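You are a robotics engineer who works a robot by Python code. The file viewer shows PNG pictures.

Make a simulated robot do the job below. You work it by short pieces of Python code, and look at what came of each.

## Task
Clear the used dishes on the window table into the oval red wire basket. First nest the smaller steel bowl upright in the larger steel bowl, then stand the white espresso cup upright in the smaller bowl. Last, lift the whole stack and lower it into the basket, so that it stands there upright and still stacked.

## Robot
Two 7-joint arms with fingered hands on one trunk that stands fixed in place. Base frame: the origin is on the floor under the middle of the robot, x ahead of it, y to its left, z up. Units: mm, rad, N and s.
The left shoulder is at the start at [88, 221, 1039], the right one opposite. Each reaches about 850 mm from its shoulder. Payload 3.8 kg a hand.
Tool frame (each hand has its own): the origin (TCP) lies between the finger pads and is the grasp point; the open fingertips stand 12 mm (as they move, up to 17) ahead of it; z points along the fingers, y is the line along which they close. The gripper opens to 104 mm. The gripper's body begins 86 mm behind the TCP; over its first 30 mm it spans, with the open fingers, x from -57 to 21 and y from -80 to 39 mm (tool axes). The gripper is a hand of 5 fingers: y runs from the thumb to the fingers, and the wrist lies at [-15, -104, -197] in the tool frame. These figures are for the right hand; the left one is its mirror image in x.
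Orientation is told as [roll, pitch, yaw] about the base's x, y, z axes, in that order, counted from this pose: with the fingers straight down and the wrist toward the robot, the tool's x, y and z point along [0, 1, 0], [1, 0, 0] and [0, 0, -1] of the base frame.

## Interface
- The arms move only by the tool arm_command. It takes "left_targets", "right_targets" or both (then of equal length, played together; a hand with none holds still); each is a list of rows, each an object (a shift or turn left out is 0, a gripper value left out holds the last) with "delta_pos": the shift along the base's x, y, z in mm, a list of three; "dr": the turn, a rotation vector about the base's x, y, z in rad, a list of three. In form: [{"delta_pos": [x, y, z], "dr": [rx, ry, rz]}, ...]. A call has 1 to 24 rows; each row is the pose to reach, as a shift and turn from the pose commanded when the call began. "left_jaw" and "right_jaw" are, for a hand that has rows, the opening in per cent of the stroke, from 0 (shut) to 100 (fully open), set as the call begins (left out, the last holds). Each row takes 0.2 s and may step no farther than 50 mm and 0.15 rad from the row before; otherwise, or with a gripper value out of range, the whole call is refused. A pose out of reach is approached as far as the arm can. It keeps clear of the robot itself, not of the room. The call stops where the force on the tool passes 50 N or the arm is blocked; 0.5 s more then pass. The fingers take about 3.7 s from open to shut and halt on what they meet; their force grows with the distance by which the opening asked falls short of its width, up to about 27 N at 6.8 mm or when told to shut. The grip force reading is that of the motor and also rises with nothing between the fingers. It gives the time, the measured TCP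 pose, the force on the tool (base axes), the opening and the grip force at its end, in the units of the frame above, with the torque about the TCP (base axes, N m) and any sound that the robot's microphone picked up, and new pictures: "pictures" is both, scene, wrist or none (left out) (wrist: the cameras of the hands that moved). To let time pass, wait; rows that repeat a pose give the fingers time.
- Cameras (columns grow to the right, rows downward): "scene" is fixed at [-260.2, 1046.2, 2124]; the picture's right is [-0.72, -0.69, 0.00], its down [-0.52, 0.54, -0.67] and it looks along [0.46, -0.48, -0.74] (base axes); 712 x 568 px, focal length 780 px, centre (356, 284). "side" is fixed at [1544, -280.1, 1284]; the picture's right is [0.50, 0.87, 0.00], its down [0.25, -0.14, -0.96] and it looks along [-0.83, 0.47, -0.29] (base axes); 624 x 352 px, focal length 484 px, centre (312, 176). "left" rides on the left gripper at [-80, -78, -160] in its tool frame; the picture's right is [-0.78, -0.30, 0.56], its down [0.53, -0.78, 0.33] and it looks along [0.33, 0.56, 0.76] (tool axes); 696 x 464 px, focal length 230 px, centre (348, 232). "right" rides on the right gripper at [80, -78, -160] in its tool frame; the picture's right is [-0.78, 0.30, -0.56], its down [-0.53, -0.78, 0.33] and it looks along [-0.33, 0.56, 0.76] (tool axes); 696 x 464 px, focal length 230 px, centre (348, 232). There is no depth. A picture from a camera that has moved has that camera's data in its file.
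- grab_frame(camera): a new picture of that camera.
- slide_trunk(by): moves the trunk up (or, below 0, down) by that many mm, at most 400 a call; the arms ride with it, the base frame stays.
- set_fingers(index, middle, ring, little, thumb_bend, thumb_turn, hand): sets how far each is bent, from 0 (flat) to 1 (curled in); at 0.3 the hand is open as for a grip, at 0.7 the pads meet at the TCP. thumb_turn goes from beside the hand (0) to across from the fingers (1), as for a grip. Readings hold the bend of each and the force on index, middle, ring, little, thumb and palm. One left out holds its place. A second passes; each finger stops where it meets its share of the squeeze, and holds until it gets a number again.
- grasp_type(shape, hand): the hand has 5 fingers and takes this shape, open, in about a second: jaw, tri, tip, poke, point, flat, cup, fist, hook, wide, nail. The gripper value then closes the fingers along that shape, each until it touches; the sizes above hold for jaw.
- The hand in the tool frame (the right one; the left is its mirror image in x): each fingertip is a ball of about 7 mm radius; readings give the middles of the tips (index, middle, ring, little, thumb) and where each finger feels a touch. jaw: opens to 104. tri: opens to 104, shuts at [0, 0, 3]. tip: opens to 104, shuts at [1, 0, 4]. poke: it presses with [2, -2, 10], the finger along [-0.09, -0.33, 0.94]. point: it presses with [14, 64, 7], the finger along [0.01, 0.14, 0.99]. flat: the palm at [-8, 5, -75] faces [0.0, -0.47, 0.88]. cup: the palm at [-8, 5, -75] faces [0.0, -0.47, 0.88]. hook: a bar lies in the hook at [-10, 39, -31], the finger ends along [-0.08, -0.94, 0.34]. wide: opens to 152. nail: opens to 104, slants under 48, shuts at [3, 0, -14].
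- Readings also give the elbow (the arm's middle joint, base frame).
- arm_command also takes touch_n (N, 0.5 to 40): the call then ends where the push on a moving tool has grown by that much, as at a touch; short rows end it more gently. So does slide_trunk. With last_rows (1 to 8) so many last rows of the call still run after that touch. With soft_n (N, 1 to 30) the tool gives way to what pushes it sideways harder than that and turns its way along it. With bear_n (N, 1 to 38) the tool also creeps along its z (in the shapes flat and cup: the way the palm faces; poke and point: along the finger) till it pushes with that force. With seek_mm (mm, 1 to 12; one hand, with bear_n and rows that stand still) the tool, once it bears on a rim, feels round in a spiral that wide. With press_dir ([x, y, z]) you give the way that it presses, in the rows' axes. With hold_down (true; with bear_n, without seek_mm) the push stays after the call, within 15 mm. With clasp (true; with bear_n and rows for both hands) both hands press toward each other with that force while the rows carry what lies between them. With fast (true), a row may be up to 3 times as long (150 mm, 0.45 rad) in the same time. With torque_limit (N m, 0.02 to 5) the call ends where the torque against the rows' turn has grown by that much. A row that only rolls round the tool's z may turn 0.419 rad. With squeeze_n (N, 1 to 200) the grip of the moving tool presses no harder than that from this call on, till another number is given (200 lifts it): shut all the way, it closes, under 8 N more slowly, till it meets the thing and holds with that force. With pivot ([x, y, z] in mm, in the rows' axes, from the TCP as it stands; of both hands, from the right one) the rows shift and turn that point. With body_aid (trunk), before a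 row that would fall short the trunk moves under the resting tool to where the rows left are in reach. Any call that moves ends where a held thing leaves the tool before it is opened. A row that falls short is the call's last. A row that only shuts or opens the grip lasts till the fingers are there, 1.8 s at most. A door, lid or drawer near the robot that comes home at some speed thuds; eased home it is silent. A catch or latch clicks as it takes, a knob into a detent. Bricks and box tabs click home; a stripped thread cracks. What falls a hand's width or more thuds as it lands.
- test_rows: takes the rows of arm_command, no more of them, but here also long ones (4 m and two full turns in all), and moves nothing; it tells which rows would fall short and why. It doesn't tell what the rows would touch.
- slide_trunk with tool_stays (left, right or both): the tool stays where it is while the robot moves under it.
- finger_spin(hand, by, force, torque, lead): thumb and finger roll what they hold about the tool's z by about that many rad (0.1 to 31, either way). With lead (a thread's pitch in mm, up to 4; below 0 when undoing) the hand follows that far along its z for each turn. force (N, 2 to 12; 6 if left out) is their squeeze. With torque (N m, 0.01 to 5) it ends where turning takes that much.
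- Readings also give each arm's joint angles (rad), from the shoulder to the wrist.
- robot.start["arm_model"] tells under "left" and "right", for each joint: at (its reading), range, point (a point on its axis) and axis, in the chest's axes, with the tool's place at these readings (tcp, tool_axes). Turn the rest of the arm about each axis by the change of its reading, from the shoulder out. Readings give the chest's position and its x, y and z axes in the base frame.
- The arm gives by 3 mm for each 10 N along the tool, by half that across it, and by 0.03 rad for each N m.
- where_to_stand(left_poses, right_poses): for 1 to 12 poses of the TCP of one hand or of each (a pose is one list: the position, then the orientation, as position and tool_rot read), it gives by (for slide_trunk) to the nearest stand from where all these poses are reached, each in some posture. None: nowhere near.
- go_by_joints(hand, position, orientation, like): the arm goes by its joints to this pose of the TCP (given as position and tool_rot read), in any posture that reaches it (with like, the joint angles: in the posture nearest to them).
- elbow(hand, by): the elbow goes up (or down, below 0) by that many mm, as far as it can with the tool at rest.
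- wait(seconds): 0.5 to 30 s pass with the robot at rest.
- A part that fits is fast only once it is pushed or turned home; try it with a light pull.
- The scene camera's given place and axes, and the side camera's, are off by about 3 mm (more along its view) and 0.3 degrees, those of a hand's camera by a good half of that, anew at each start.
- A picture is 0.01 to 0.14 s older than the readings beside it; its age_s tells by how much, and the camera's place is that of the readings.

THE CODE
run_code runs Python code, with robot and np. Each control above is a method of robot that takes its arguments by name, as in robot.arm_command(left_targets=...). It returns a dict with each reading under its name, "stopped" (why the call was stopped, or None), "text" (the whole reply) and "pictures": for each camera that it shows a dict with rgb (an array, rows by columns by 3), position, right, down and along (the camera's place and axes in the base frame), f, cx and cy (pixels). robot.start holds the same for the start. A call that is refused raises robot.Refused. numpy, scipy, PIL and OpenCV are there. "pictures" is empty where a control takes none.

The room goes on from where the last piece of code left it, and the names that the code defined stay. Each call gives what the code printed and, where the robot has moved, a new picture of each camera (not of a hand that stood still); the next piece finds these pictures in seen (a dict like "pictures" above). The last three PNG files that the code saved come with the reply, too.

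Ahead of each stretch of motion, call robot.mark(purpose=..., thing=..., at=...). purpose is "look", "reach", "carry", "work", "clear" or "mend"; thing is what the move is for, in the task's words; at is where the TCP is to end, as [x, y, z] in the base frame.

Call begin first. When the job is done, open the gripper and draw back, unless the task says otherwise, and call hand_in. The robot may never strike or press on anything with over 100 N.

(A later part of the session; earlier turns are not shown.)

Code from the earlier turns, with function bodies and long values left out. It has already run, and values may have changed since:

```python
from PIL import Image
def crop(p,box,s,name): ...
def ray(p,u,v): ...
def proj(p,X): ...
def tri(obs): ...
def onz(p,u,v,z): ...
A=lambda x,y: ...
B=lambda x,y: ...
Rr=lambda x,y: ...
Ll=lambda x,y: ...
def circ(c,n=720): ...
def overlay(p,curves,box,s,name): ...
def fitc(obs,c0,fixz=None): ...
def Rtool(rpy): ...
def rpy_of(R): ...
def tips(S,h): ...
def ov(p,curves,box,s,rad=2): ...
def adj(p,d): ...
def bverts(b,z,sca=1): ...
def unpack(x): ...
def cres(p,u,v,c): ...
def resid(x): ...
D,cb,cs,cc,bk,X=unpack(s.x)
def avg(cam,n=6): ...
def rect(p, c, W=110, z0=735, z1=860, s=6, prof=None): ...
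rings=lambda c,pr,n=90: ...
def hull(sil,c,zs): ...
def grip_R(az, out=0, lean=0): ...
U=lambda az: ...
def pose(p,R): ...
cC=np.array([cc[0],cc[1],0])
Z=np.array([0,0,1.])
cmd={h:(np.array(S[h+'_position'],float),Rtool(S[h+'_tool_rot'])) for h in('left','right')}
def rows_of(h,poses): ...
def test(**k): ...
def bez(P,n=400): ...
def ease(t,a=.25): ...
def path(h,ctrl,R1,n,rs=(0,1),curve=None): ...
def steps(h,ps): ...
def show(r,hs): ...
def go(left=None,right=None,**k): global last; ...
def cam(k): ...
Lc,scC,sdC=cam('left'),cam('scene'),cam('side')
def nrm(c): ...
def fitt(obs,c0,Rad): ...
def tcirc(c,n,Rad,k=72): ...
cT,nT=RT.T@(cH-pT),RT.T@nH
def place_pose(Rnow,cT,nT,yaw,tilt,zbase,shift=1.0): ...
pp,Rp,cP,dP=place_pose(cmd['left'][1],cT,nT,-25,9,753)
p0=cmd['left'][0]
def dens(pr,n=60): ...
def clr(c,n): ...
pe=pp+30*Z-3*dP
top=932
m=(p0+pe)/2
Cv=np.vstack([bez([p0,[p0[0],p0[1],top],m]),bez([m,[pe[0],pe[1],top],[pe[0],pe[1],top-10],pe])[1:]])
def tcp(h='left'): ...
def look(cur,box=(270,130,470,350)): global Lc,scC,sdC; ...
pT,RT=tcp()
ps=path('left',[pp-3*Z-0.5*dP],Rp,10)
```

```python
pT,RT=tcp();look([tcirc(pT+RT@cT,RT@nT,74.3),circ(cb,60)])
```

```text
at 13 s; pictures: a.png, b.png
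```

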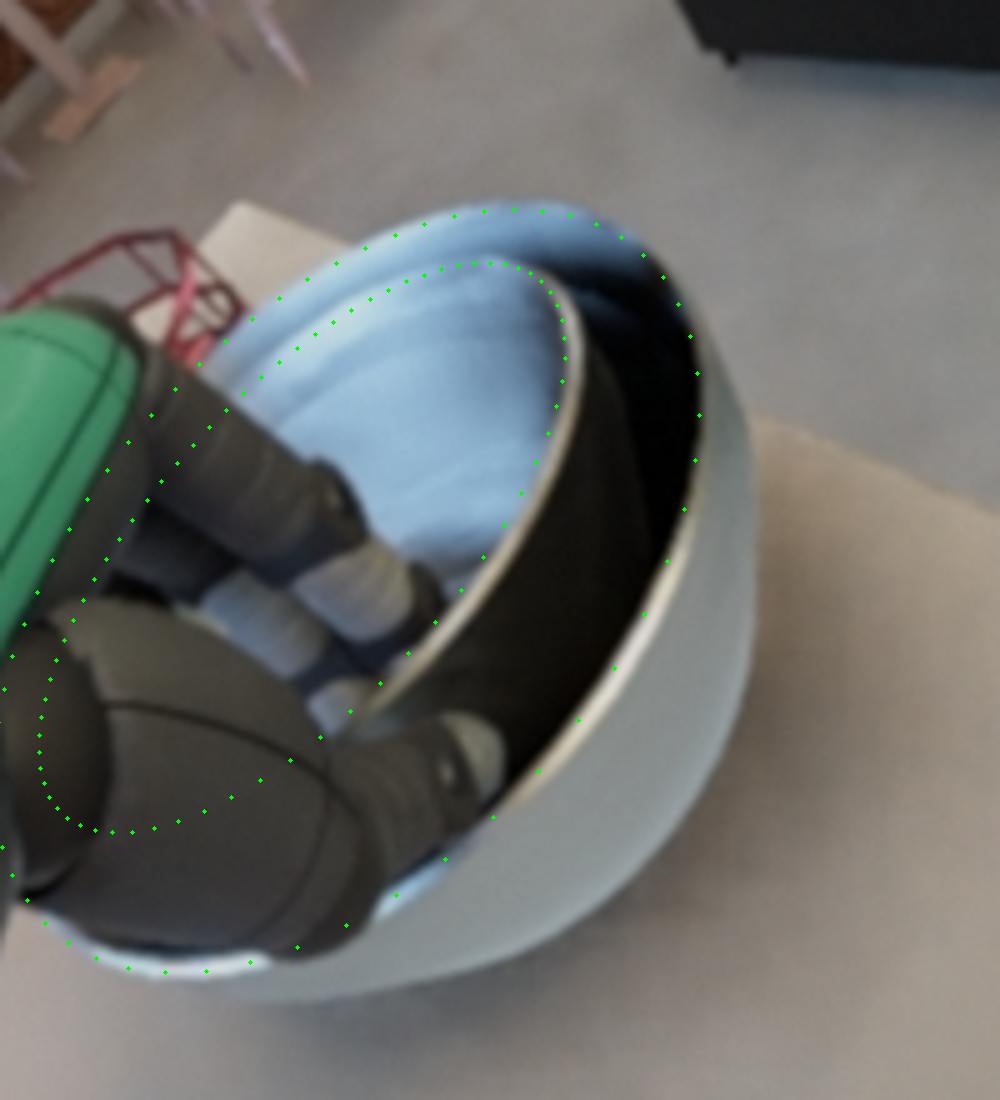

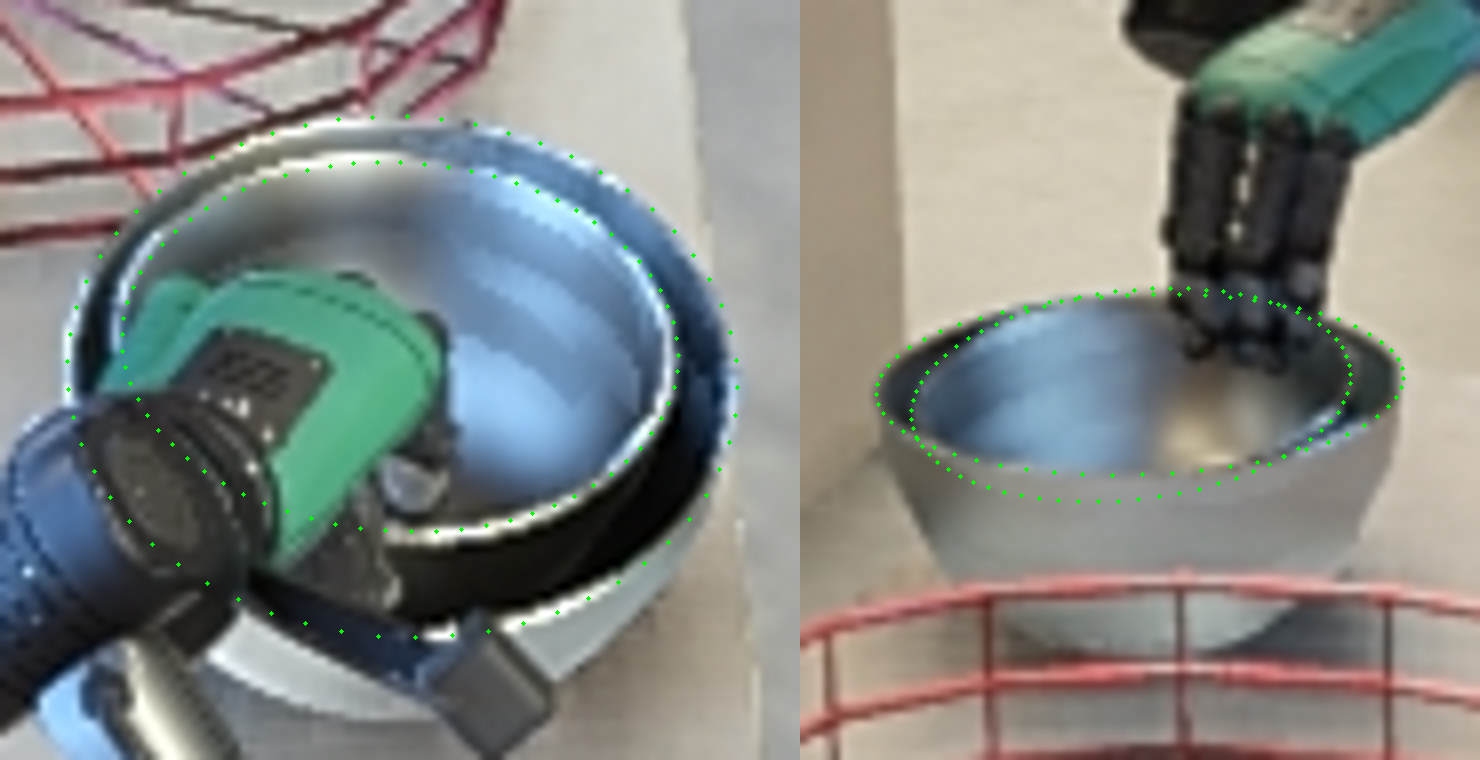

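```python
p0,Rn=cmd['left']
pe=p0+50*Z-12*dP
robot.mark(purpose='clear',thing='smaller steel bowl',at=pe.tolist())
r=go(left=[cmd['left']],left_jaw=10)
if r['left_gripper_width']>6:
    ps=[(p0+z*Z-o*dP,Rn) for z,o in[(2,0),(6,1),(11,3),(20,6),(34,9),(45,11),(50,12)]]
    r=go(left=ps)
```

```text
t 14.8 stopped None
left_position: [368.7, 280.5, 826.9]
left_tool_rot: [-0.048, -0.269, -1.227]
left_contact_force: [0.4, -0.9, 3.0]
left_mean force: [-0.4, -0.24, 1.68]
left_torque: [0.11, 0.05, -0.03]
left_gripper_width: 12.8
left_finger_force: 0.1
left_shape: jaw
left_bend: [0.65, 0.71, 0.69, 0.68, 0.63, 1.0]
left_finger forces: [0.0, 0.1, 0.0, 0.0, 11.5, 0.1]
left_fingertips: [[-5.9, 13.1, 4.2], [11.3, 7.0, 2.0], [26.8, 8.1, 0.4], [41.4, 12.8, -12.6], [-1.7, -13.9, 2.8]]
left_touch: [-, -, -, -, [-1.6, -19.4, -3.5]]
left_joint angles: [-0.134, 0.84, 0.63, 2.213, 1.859, -1.525, -0.901]
left_elbow: [36.7, 451.8, 862.9]
left joints allow a turn about the tool's z of: [2.618, -0.698]
chest position: [49.2, -0.3, 1048.5]
t 16.7 stopped None
left_position: [361.5, 287.5, 878.1]
left_tool_rot: [-0.045, -0.271, -1.228]
left_contact_force: [0.5, -0.4, 0.4]
left_torque: [0.0, -0.03, 0.0]
left_gripper_width: 10.4
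left_finger_force: 0.1
left_shape: jaw
left_bend: [0.65, 0.66, 0.66, 0.67, 0.66, 1.0]
left_finger forces: [0.0, 0.0, 0.1, 0.0, 0.0, 0.0]
left_fingertips: [[-5.9, 13.1, 4.2], [10.7, 11.2, 4.1], [26.4, 12.3, -0.1], [42.3, 15.2, -13.0], [0.6, -12.9, 3.7]]
left_joint angles: [-0.086, 0.885, 0.737, 2.229, 1.958, -1.599, -0.799]
left_elbow: [49.2, 459.2, 874.8]
left joints allow a turn about the tool's z of: [2.618, -0.698]
chest position: [49.3, -0.1, 1048.4]
at 17 s; pictures: scene, left, side
```

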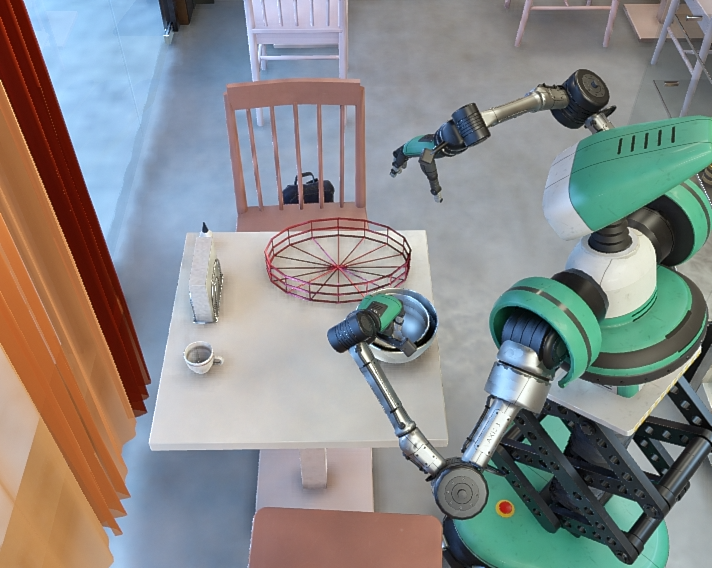

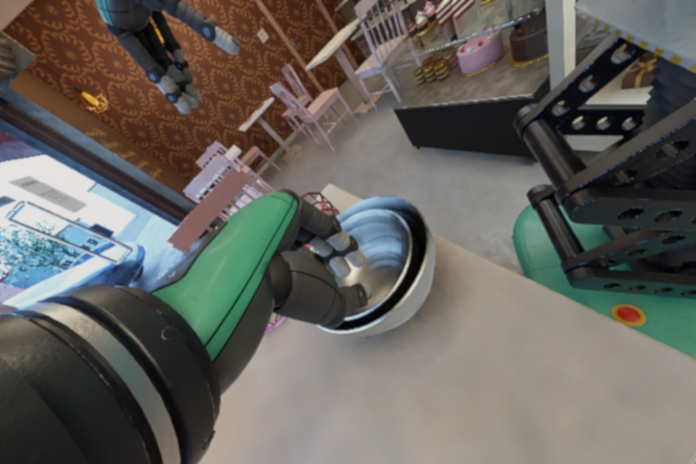

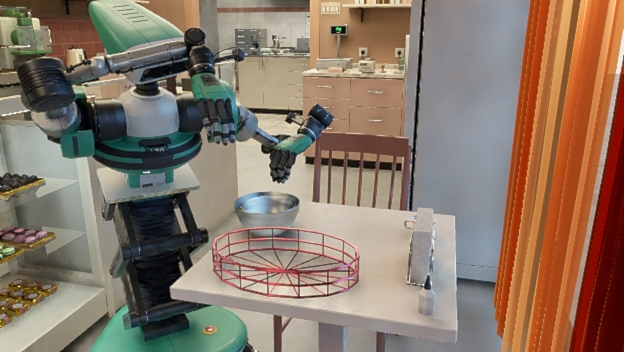

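```python
look([circ([cb[0],cb[1],825,74.3],60),circ(cb,60)])
```

```text
at 17 s; pictures: a.png, b.png
```

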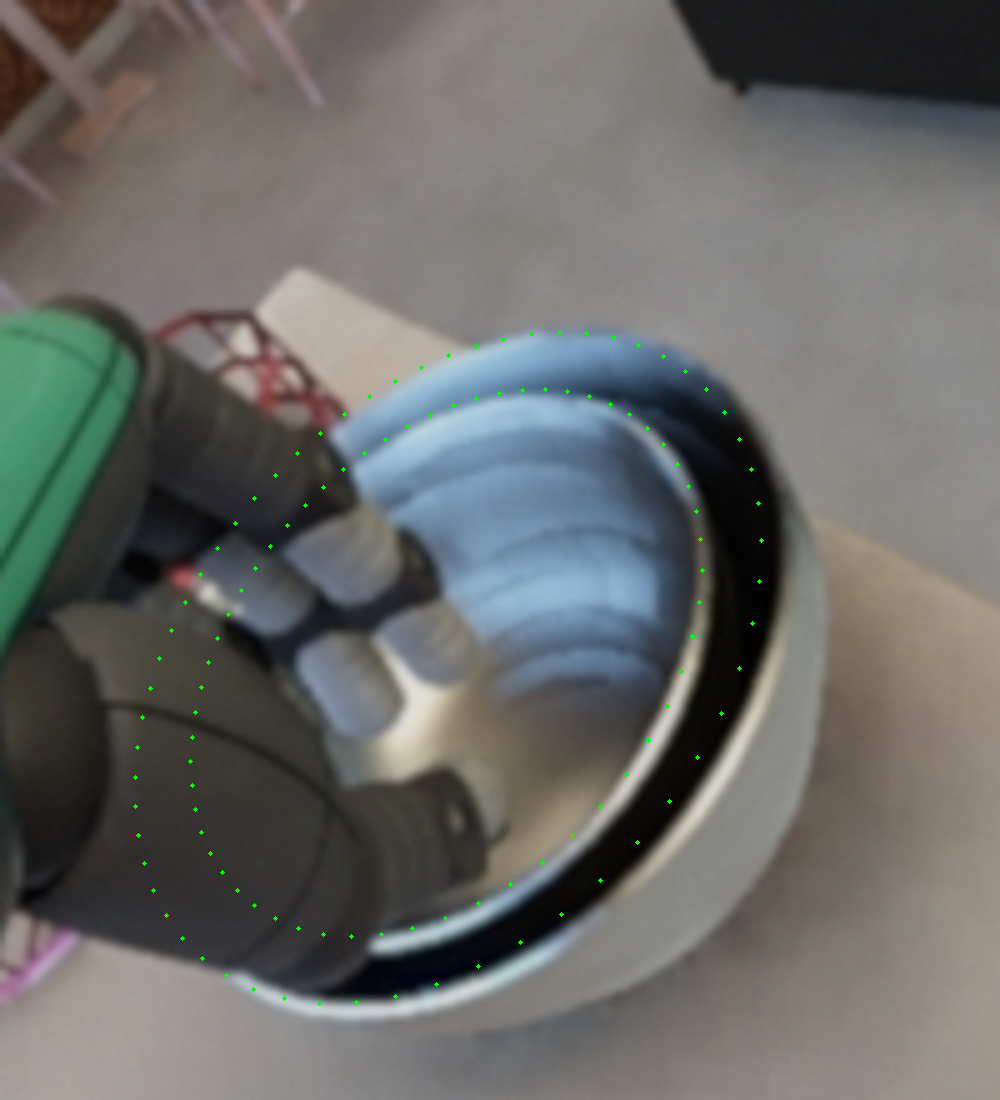

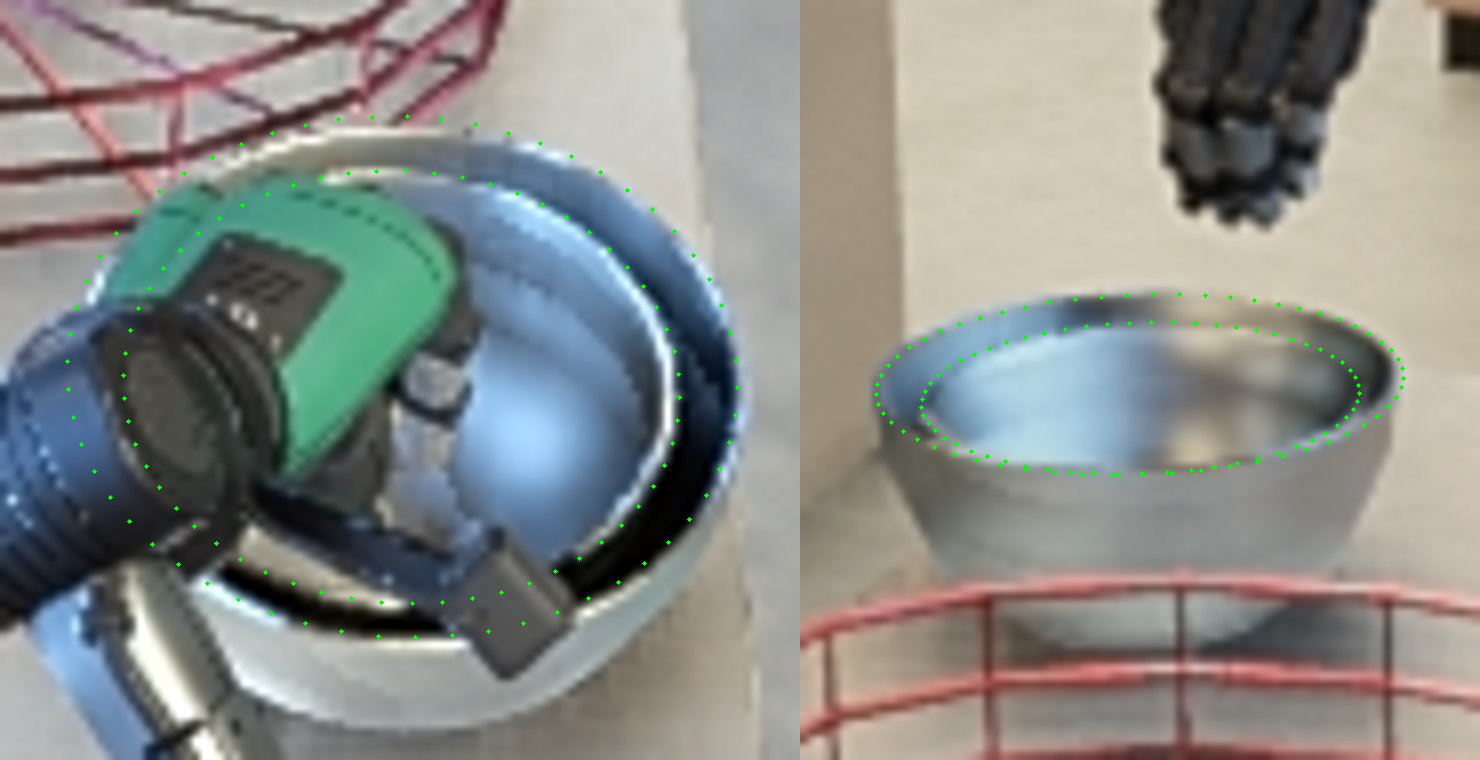

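```python
Rc=grip_R(168,0,0)
pc=cC-5*Rc[:,0]+794.5*Z
p0=cmd['left'][0]
ps=path('left',[p0+(pc-p0)*[.5,.5,0]+20*Z,pc+110*Z,pc+80*Z,pc+50*Z,pc],Rc,19,(0,.75))
print(pc,steps('left',ps));t_=test(left=ps);print(t_);print(np.array([p-pc for p,R in ps[-8:]]))
if t_.startswith('every'):
    robot.mark(purpose='reach',thing='white espresso cup',at=pc.tolist())
    r=go(left=ps,left_jaw=82)
```

```text
[651.611 562.969 794.5  ] (np.float64(32.6), 0.099)
every row is in reach
[[-62.625 -59.199  94.131]
 [-39.243 -37.096  88.802]
 [-17.102 -16.166  77.472]
 [ -2.98   -2.817  54.569]
 [ -0.235  -0.222  30.91 ]
 [ -0.008  -0.007  13.74 ]
 [ -0.     -0.      3.435]
 [  0.      0.      0.   ]]
t 21.0 stopped None
left_position: [650.0, 563.5, 793.0]
left_tool_rot: [-0.003, -0.004, -0.205]
left_contact_force: [0.4, 0.3, 0.0]
left_torque: [-0.06, -0.01, 0.01]
left_gripper_width: 86.2
left_finger_force: 0.1
left_shape: jaw
left_bend: [0.37, 0.37, 0.38, 0.38, 0.37, 0.98]
left_finger forces: [0.0, 0.1, 0.1, 0.0, 0.0, 0.0]
left_fingertips: [[-6.2, 50.2, 4.1], [11.8, 48.9, 4.1], [27.6, 49.8, 0.3], [42.8, 50.5, -16.2], [0.4, -50.6, 3.4]]
left_joint angles: [-1.014, 2.159, 0.71, 0.74, 2.66, -0.798, -0.866]
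left_elbow: [264.7, 455.3, 1067.3]
left joints allow a turn about the tool's z of: [0.175, -0.873]
chest position: [49.4, -0.1, 1048.4]
at 21 s; pictures: scene, left, side
```

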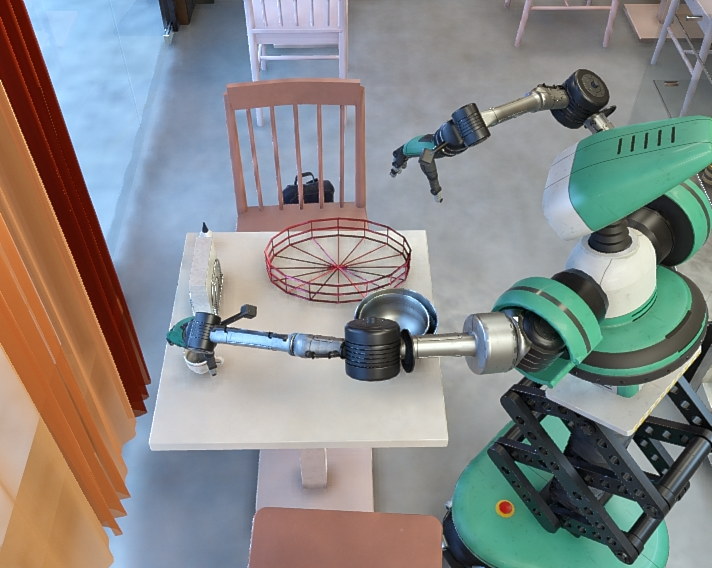

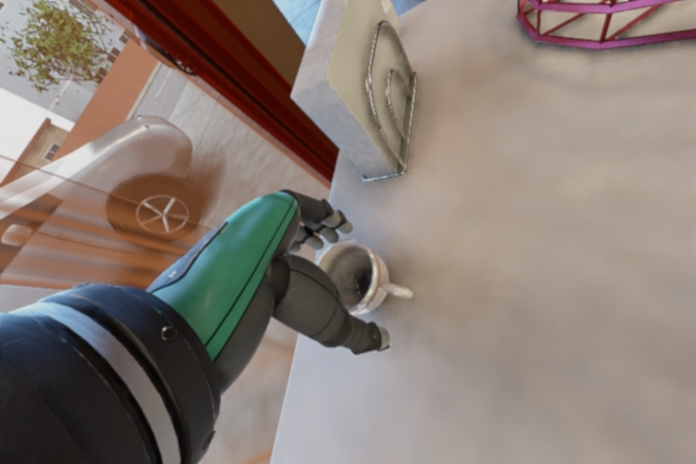

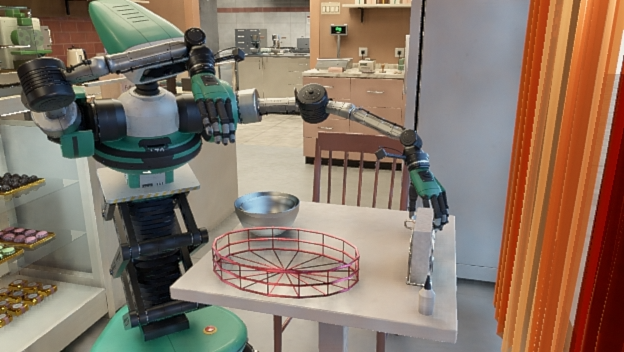

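```python
look([],(280,170,430,350))
Image.fromarray(ov(Lc,[circ(cc,60),tips(last,'left')],(280,170,430,360),6)).save('a.png')
```

```text
at 21 s; pictures: b.png, a.png
```

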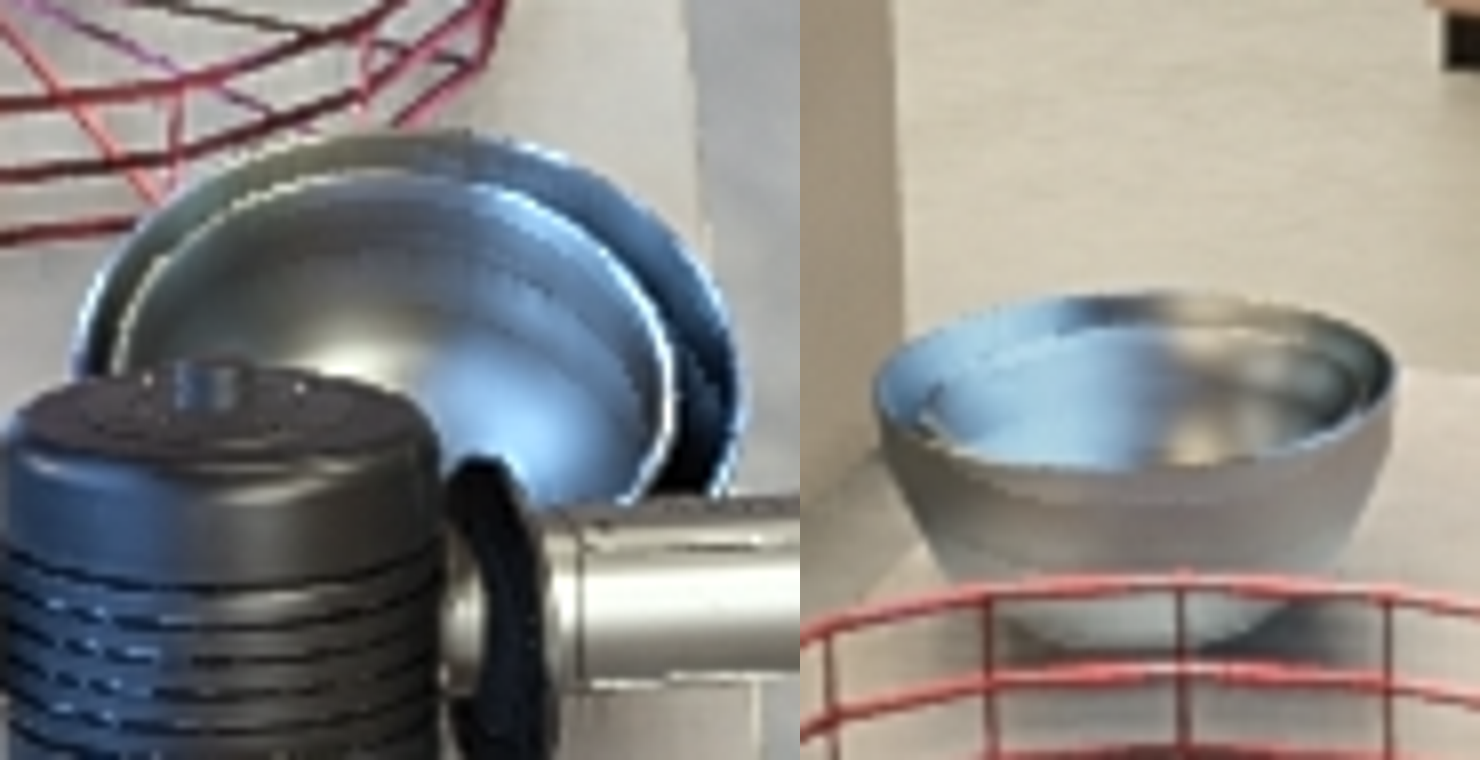

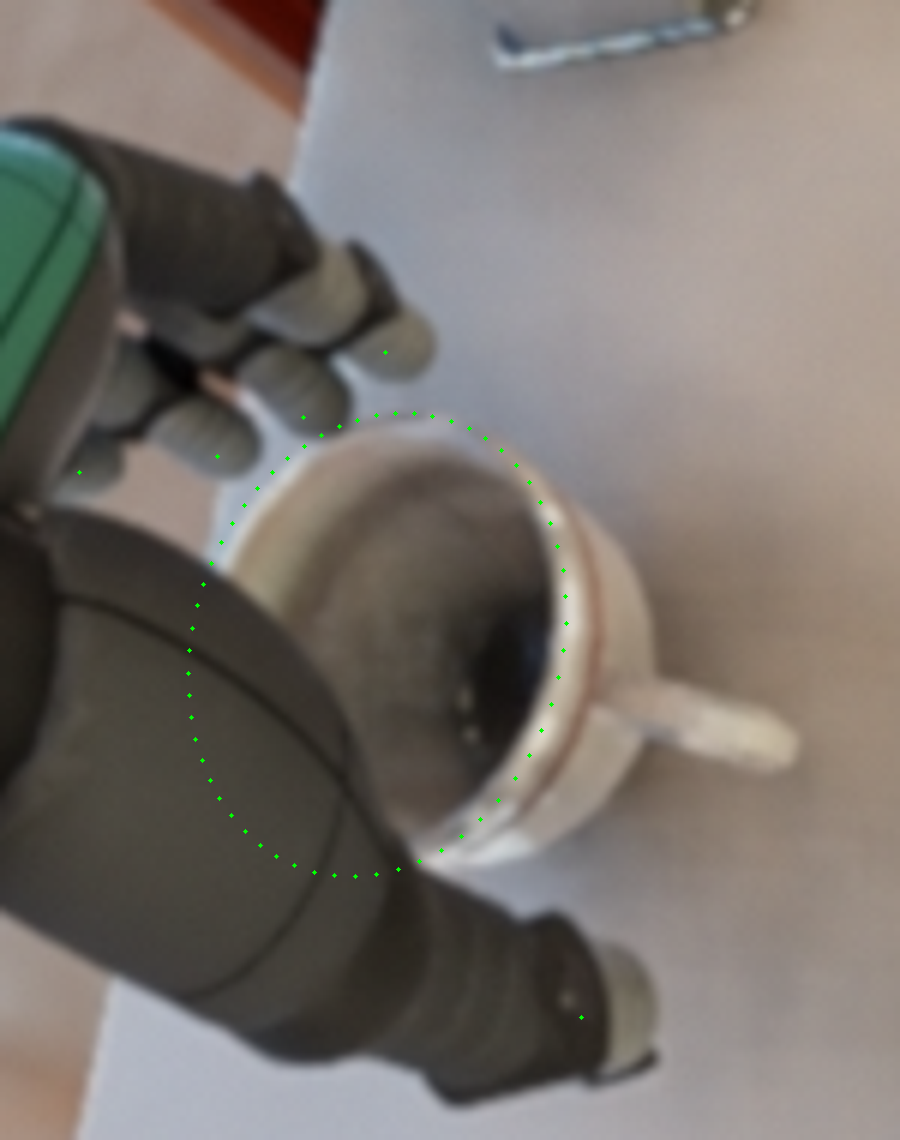

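```python
sS=lambda x,y:(scC,345+x/8,272+y/8)
sD=lambda x,y:(sdC,225+(x-800)/8,155+y/8)
ob=[sS(*a) for a in[(74,360),(130,240),(260,155),(420,128),(570,160),(690,260),(746,400),(725,490)]]+[sD(*a) for a in[(872,395),(1397,378),(1130,291),(1130,471),(960,455),(1310,447),(960,318),(1310,318)]]
osm=[sS(*a) for a in[(115,360),(160,262),(260,197),(390,169),(520,192),(630,280),(675,400),(640,495)]]+[sD(*a) for a in[(925,405),(1362,392),(1140,324),(1000,345),(1280,340)]]
cB2,nB2=fitt(ob,[402,230,830,0,0],89.4)
cS2,nS2=fitt(osm,[405,230,824,0,0],74.3)
cS2h=np.r_[(cS2-65*nS2)[:2],0]
def arc(p0,pe,top):
    m=(p0+pe)/2;m[2]=top
    return np.vstack([bez([p0,[p0[0],p0[1],top-10],[p0[0],p0[1],top],m]),bez([m,[pe[0],pe[1],top],[pe[0],pe[1],top-10],pe])[1:]])
for az in(105,120,135):
    Rc2=grip_R(az);pe=cS2h-5*Rc2[:,0]+815*Z
    ps=path('left',None,Rc2,22,(.15,.85),curve=arc(cmd['left'][0],pe,905))
    print(az,steps('left',ps),test(left=ps))
```

```text
centre [401.431 229.361 829.458] n [0.005 0.012 1.   ] tilt 0.8 toward 67.0 res [ 0.3  0.1 -0.3 -0.   0.2 -0.9 -0.2 -0.   0.4 -0.4  0.4 -0.3  0.2 -0.2  0.3 -0.6]
centre [407.228 229.17  824.605] n [0.007 0.015 1.   ] tilt 1.0 toward 64.0 res [ 0.3  0.3 -0.3  0.   0.3 -0.4  0.3  0.1  0.1 -0.2  0.1  0.1 -0.1]
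105 (np.float64(33.7), 0.095) every row is in reach
120 (np.float64(33.8), 0.073) every row is in reach
135 (np.float64(33.8), 0.05) every row is in reach
at 21 s; pictures: scene, side
```

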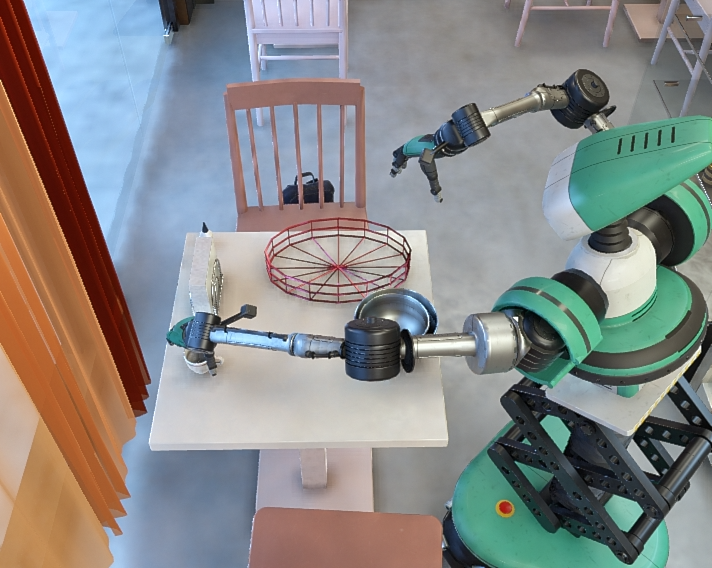

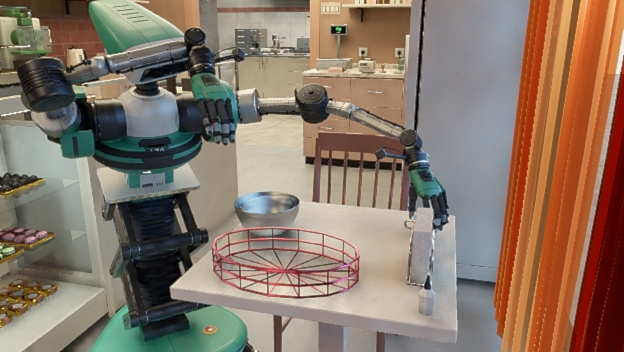

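```python
r=go(left=[cmd['left']],left_jaw=0,squeeze_n=12)
Lc=adj(robot.grab_frame(camera='left')['pictures']['left'],D['left'])
Image.fromarray(ov(Lc,[circ(cc,60),tips(last,'left')],(280,170,430,360),6)).save('a.png')
```

```text
t 24.6 stopped None
left_position: [650.8, 561.8, 794.1]
left_tool_rot: [-0.003, -0.004, -0.205]
left_contact_force: [-0.7, 0.1, -0.1]
left_mean force: [0.23, -0.03, -0.02]
left_torque: [0.01, 0.02, 0.03]
left_gripper_width: 49.2
left_finger_force: 11.9
left_shape: jaw
left_bend: [0.53, 0.51, 0.57, 0.45, 0.51, 1.0]
left_finger forces: [6.3, 3.7, 1.4, 0.0, 11.3, 0.1]
left_fingertips: [[-5.4, 29.0, 4.4], [10.9, 30.8, 4.6], [27.9, 24.7, -0.2], [41.5, 40.5, -11.8], [-0.9, -35.5, 3.3]]
left_touch: [[-2.5, 25.9, 4.0], [11.3, 26.2, 3.3], [24.1, 19.9, 0.2], -, [-0.8, -29.5, 2.1]]
left_joint angles: [-1.005, 2.155, 0.705, 0.749, 2.655, -0.794, -0.862]
left_elbow: [262.8, 454.4, 1066.6]
left joints allow a turn about the tool's z of: [0.175, -0.873]
chest position: [49.5, -0.0, 1048.3]
at 25 s; pictures: scene, left, side, a.png
```

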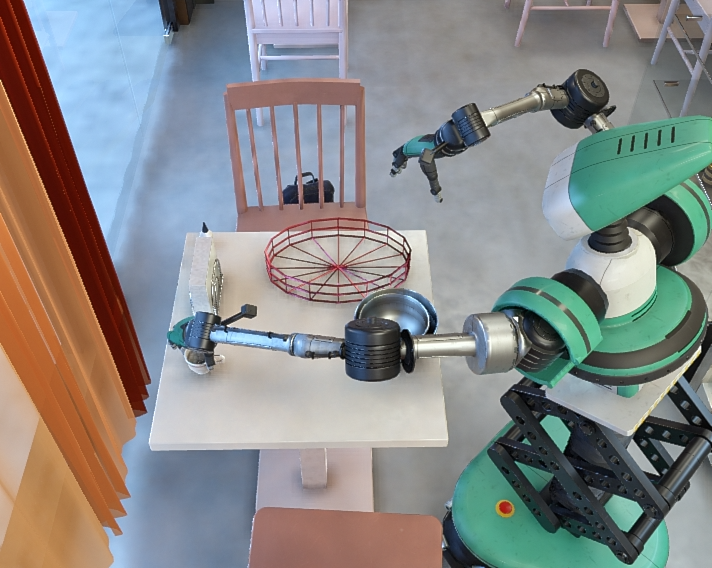

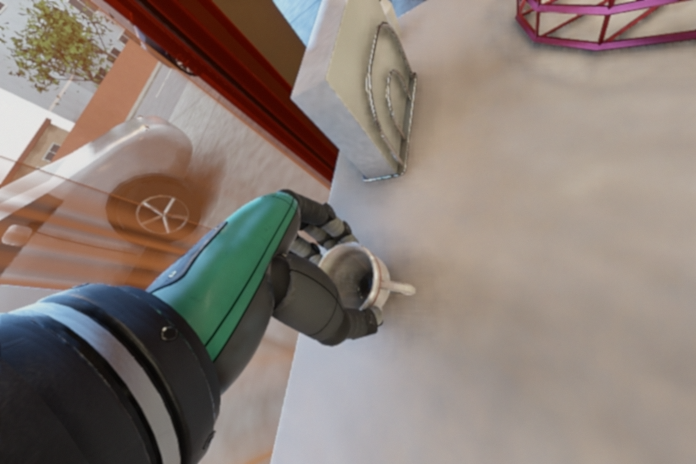

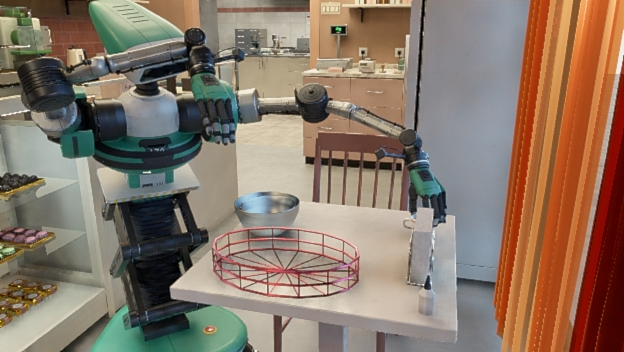

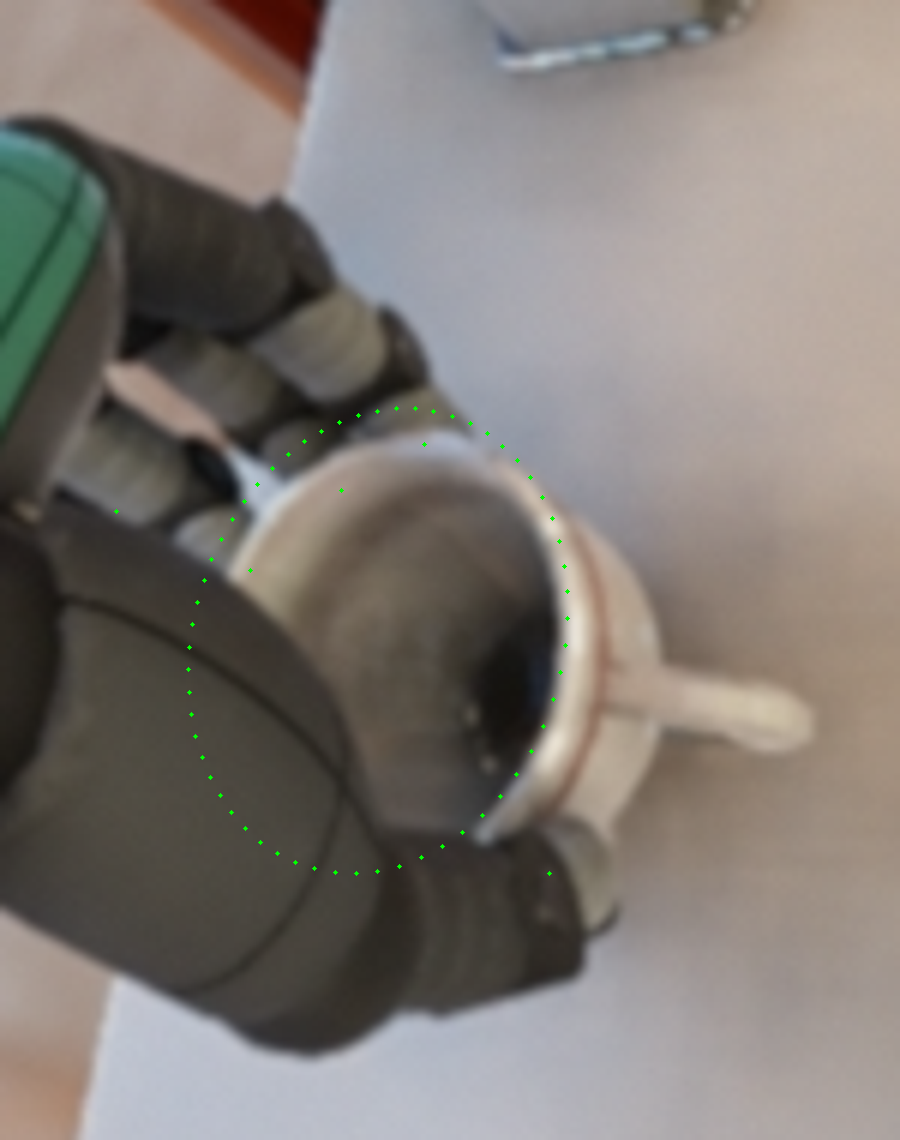

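```python
Lgrip=Lc
Rc2=grip_R(112);cupT=np.array([4.5,-2,0])
pcp=np.r_[cS2[0]-0.5,cS2[1]-0.3,802.5]-Rc2@cupT
ps=path('left',None,Rc2,23,(.15,.8),curve=arc(cmd['left'][0],pcp+15*Z,912))
print(np.array([[np.hypot(*(p-pcp)[:2]),p[2]-44] for p,R in ps[-12:]]).T)
t_=test(left=ps);print(steps('left',ps),t_)
if t_.startswith('every'):
    robot.mark(purpose='carry',thing='white espresso cup',at=pcp.tolist())
    r=go(left=ps)
```

```text
[[202.914 170.058 137.205 104.372  71.624  39.367  12.524   2.224   0.296   0.022   0.      0.   ]
 [867.996 867.845 867.333 866.136 863.529 857.491 842.302 819.1   799.211 784.928 776.357 773.5  ]]
(np.float64(32.9), 0.087) every row is in reach
t 29.6 stopped None
left_position: [401.3, 223.6, 817.0]
left_tool_rot: [-0.006, -0.003, -1.186]
left_contact_force: [-0.8, 0.5, -0.6]
left_torque: [0.0, -0.02, -0.01]
left_gripper_width: 48.8
left_finger_force: 11.8
left_shape: jaw
left_bend: [0.53, 0.52, 0.57, 0.45, 0.5, 1.0]
left_finger forces: [6.6, 3.7, 1.4, 0.0, 11.0, 0.0]
left_fingertips: [[-5.4, 29.0, 4.4], [10.9, 30.8, 4.6], [27.3, 25.1, 0.1], [41.5, 40.5, -11.8], [-0.1, -35.3, 2.9]]
left_touch: [[-3.1, 24.2, 2.4], [11.5, 26.1, 2.9], [23.9, 19.9, 0.2], -, [-0.1, -29.6, 3.6]]
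left_joint angles: [-0.159, 1.464, 0.389, 2.304, 1.812, -1.042, -0.583]
left_elbow: [104.6, 515.2, 1008.5]
left joints allow a turn about the tool's z of: [2.967, -0.524]
chest position: [49.5, -0.1, 1048.3]
at 30 s; pictures: scene, left, side
```

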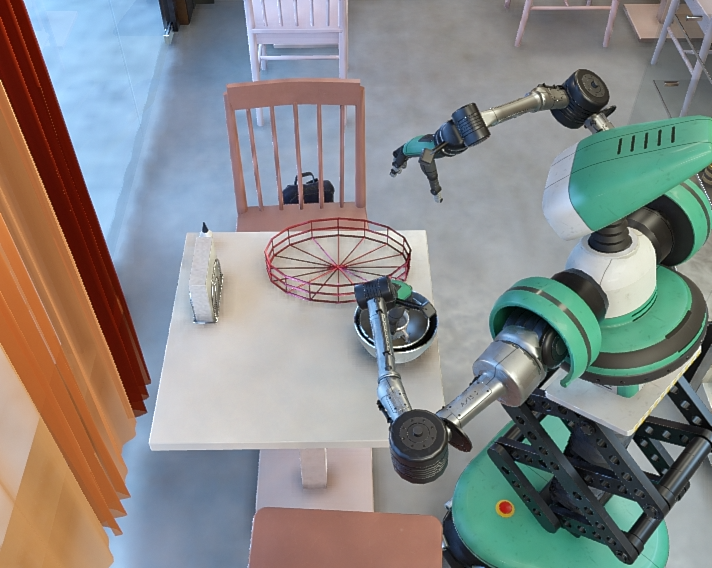

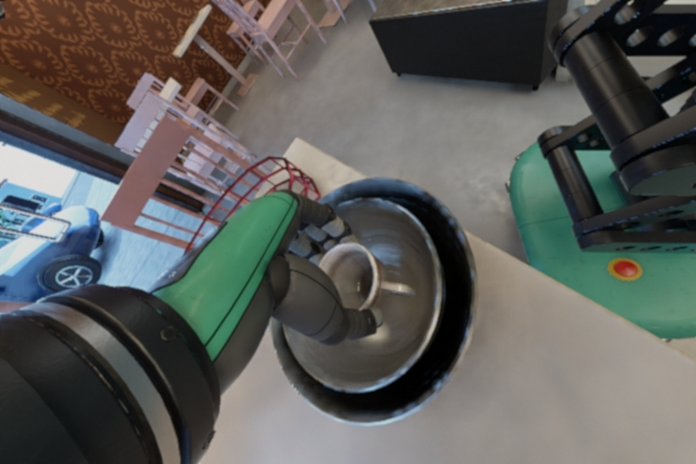

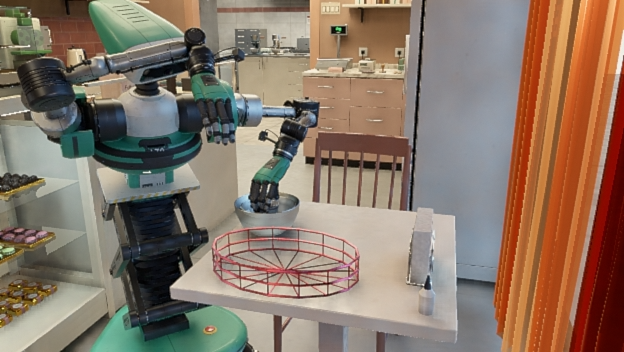

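```python
pT,RT=tcp();cur=[tcirc(pT+RT@(cupT+[0,0,-10.3]),-RT[:,2],31,40),tcirc(cS2,nS2,74.3),tcirc(cB2,nB2,89.4)]
look(cur)
```

```text
at 30 s; pictures: a.png, b.png
```

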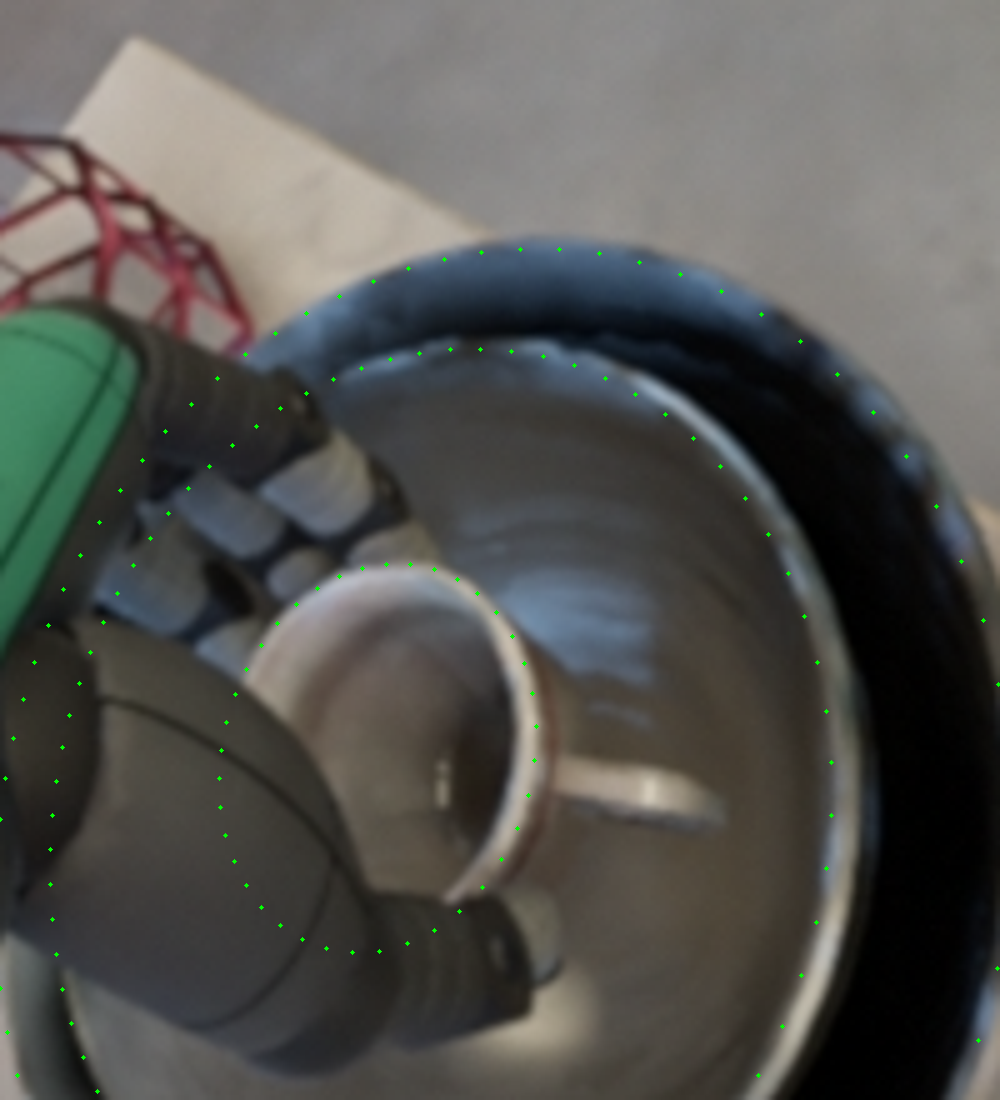

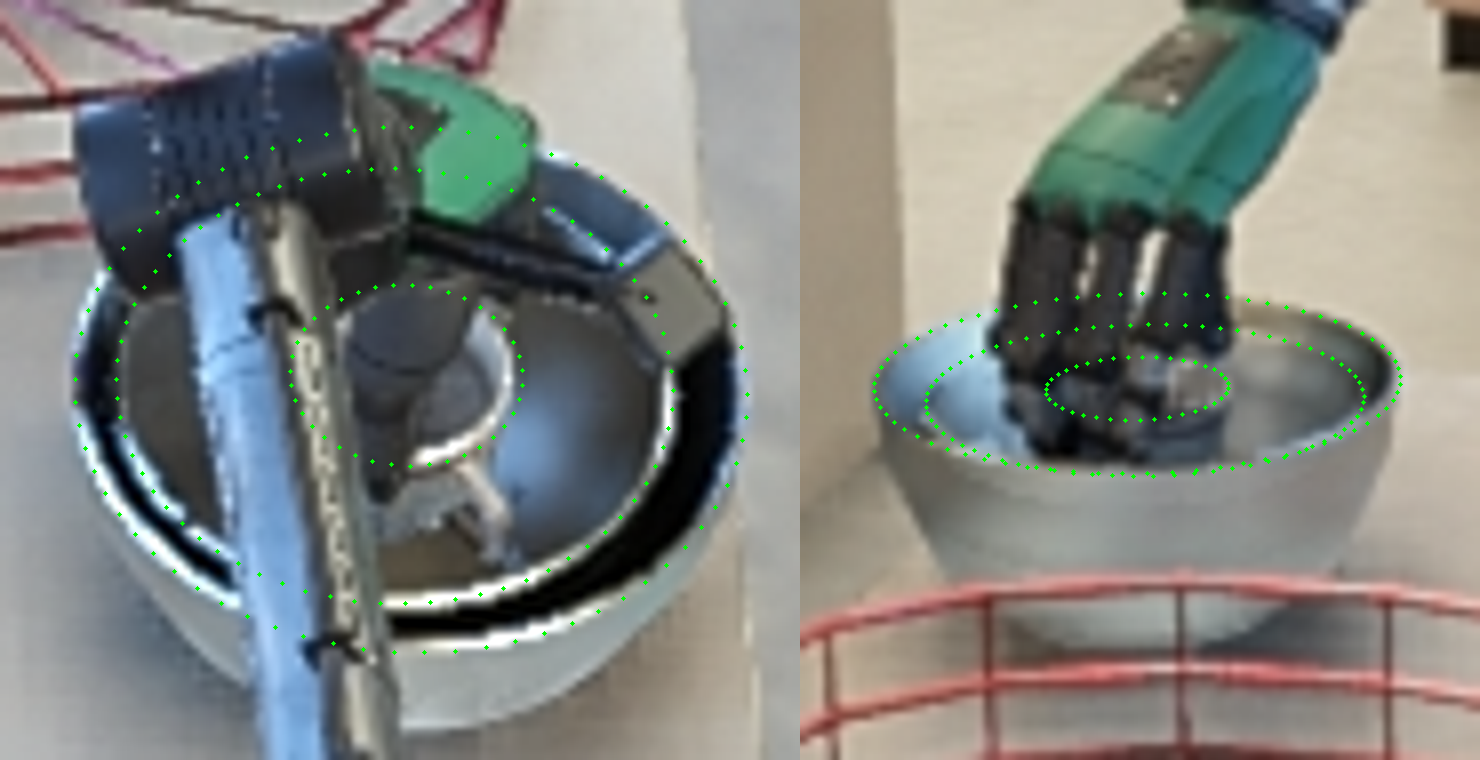

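```python
ps=path('left',[pcp+[-1.5,-0.5,-5]],Rc2,9)
r=go(left=ps+[ps[-1]],touch_n=2.0)
```

```text
t 31.9 stopped stopped in row 9 (left hand): the force on the tool changed by as much as was asked; the commanded pose now lies on the row's line, as far along as the tool got
left_position: [400.6, 223.8, 800.1]
left_tool_rot: [-0.004, -0.004, -1.186]
left_contact_force: [0.0, 0.1, -0.3]
left_torque: [-0.01, 0.02, -0.01]
left_gripper_width: 48.8
left_finger_force: 11.8
left_shape: jaw
left_bend: [0.53, 0.52, 0.57, 0.45, 0.5, 1.0]
left_finger forces: [6.5, 3.6, 1.3, 0.0, 11.1, 0.1]
left_fingertips: [[-5.4, 29.0, 4.4], [10.9, 30.8, 4.6], [27.3, 25.1, 0.1], [41.5, 40.5, -11.8], [-0.1, -35.3, 2.9]]
left_touch: [[-2.4, 25.1, 3.8], [10.6, 27.0, 2.6], [24.6, 20.1, -0.1], -, [0.5, -29.8, 3.1]]
left_joint angles: [-0.176, 1.473, 0.347, 2.297, 1.787, -0.995, -0.604]
left_elbow: [106.7, 513.4, 1008.6]
left joints allow a turn about the tool's z of: [2.967, -0.524]
chest position: [49.4, -0.1, 1048.3]
stopped in row 9 (left hand): the force on the tool changed by as much as was asked; the commanded pose now lies on the row's line, as far along as the tool got
at 32 s; pictures: scene, left, side
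```

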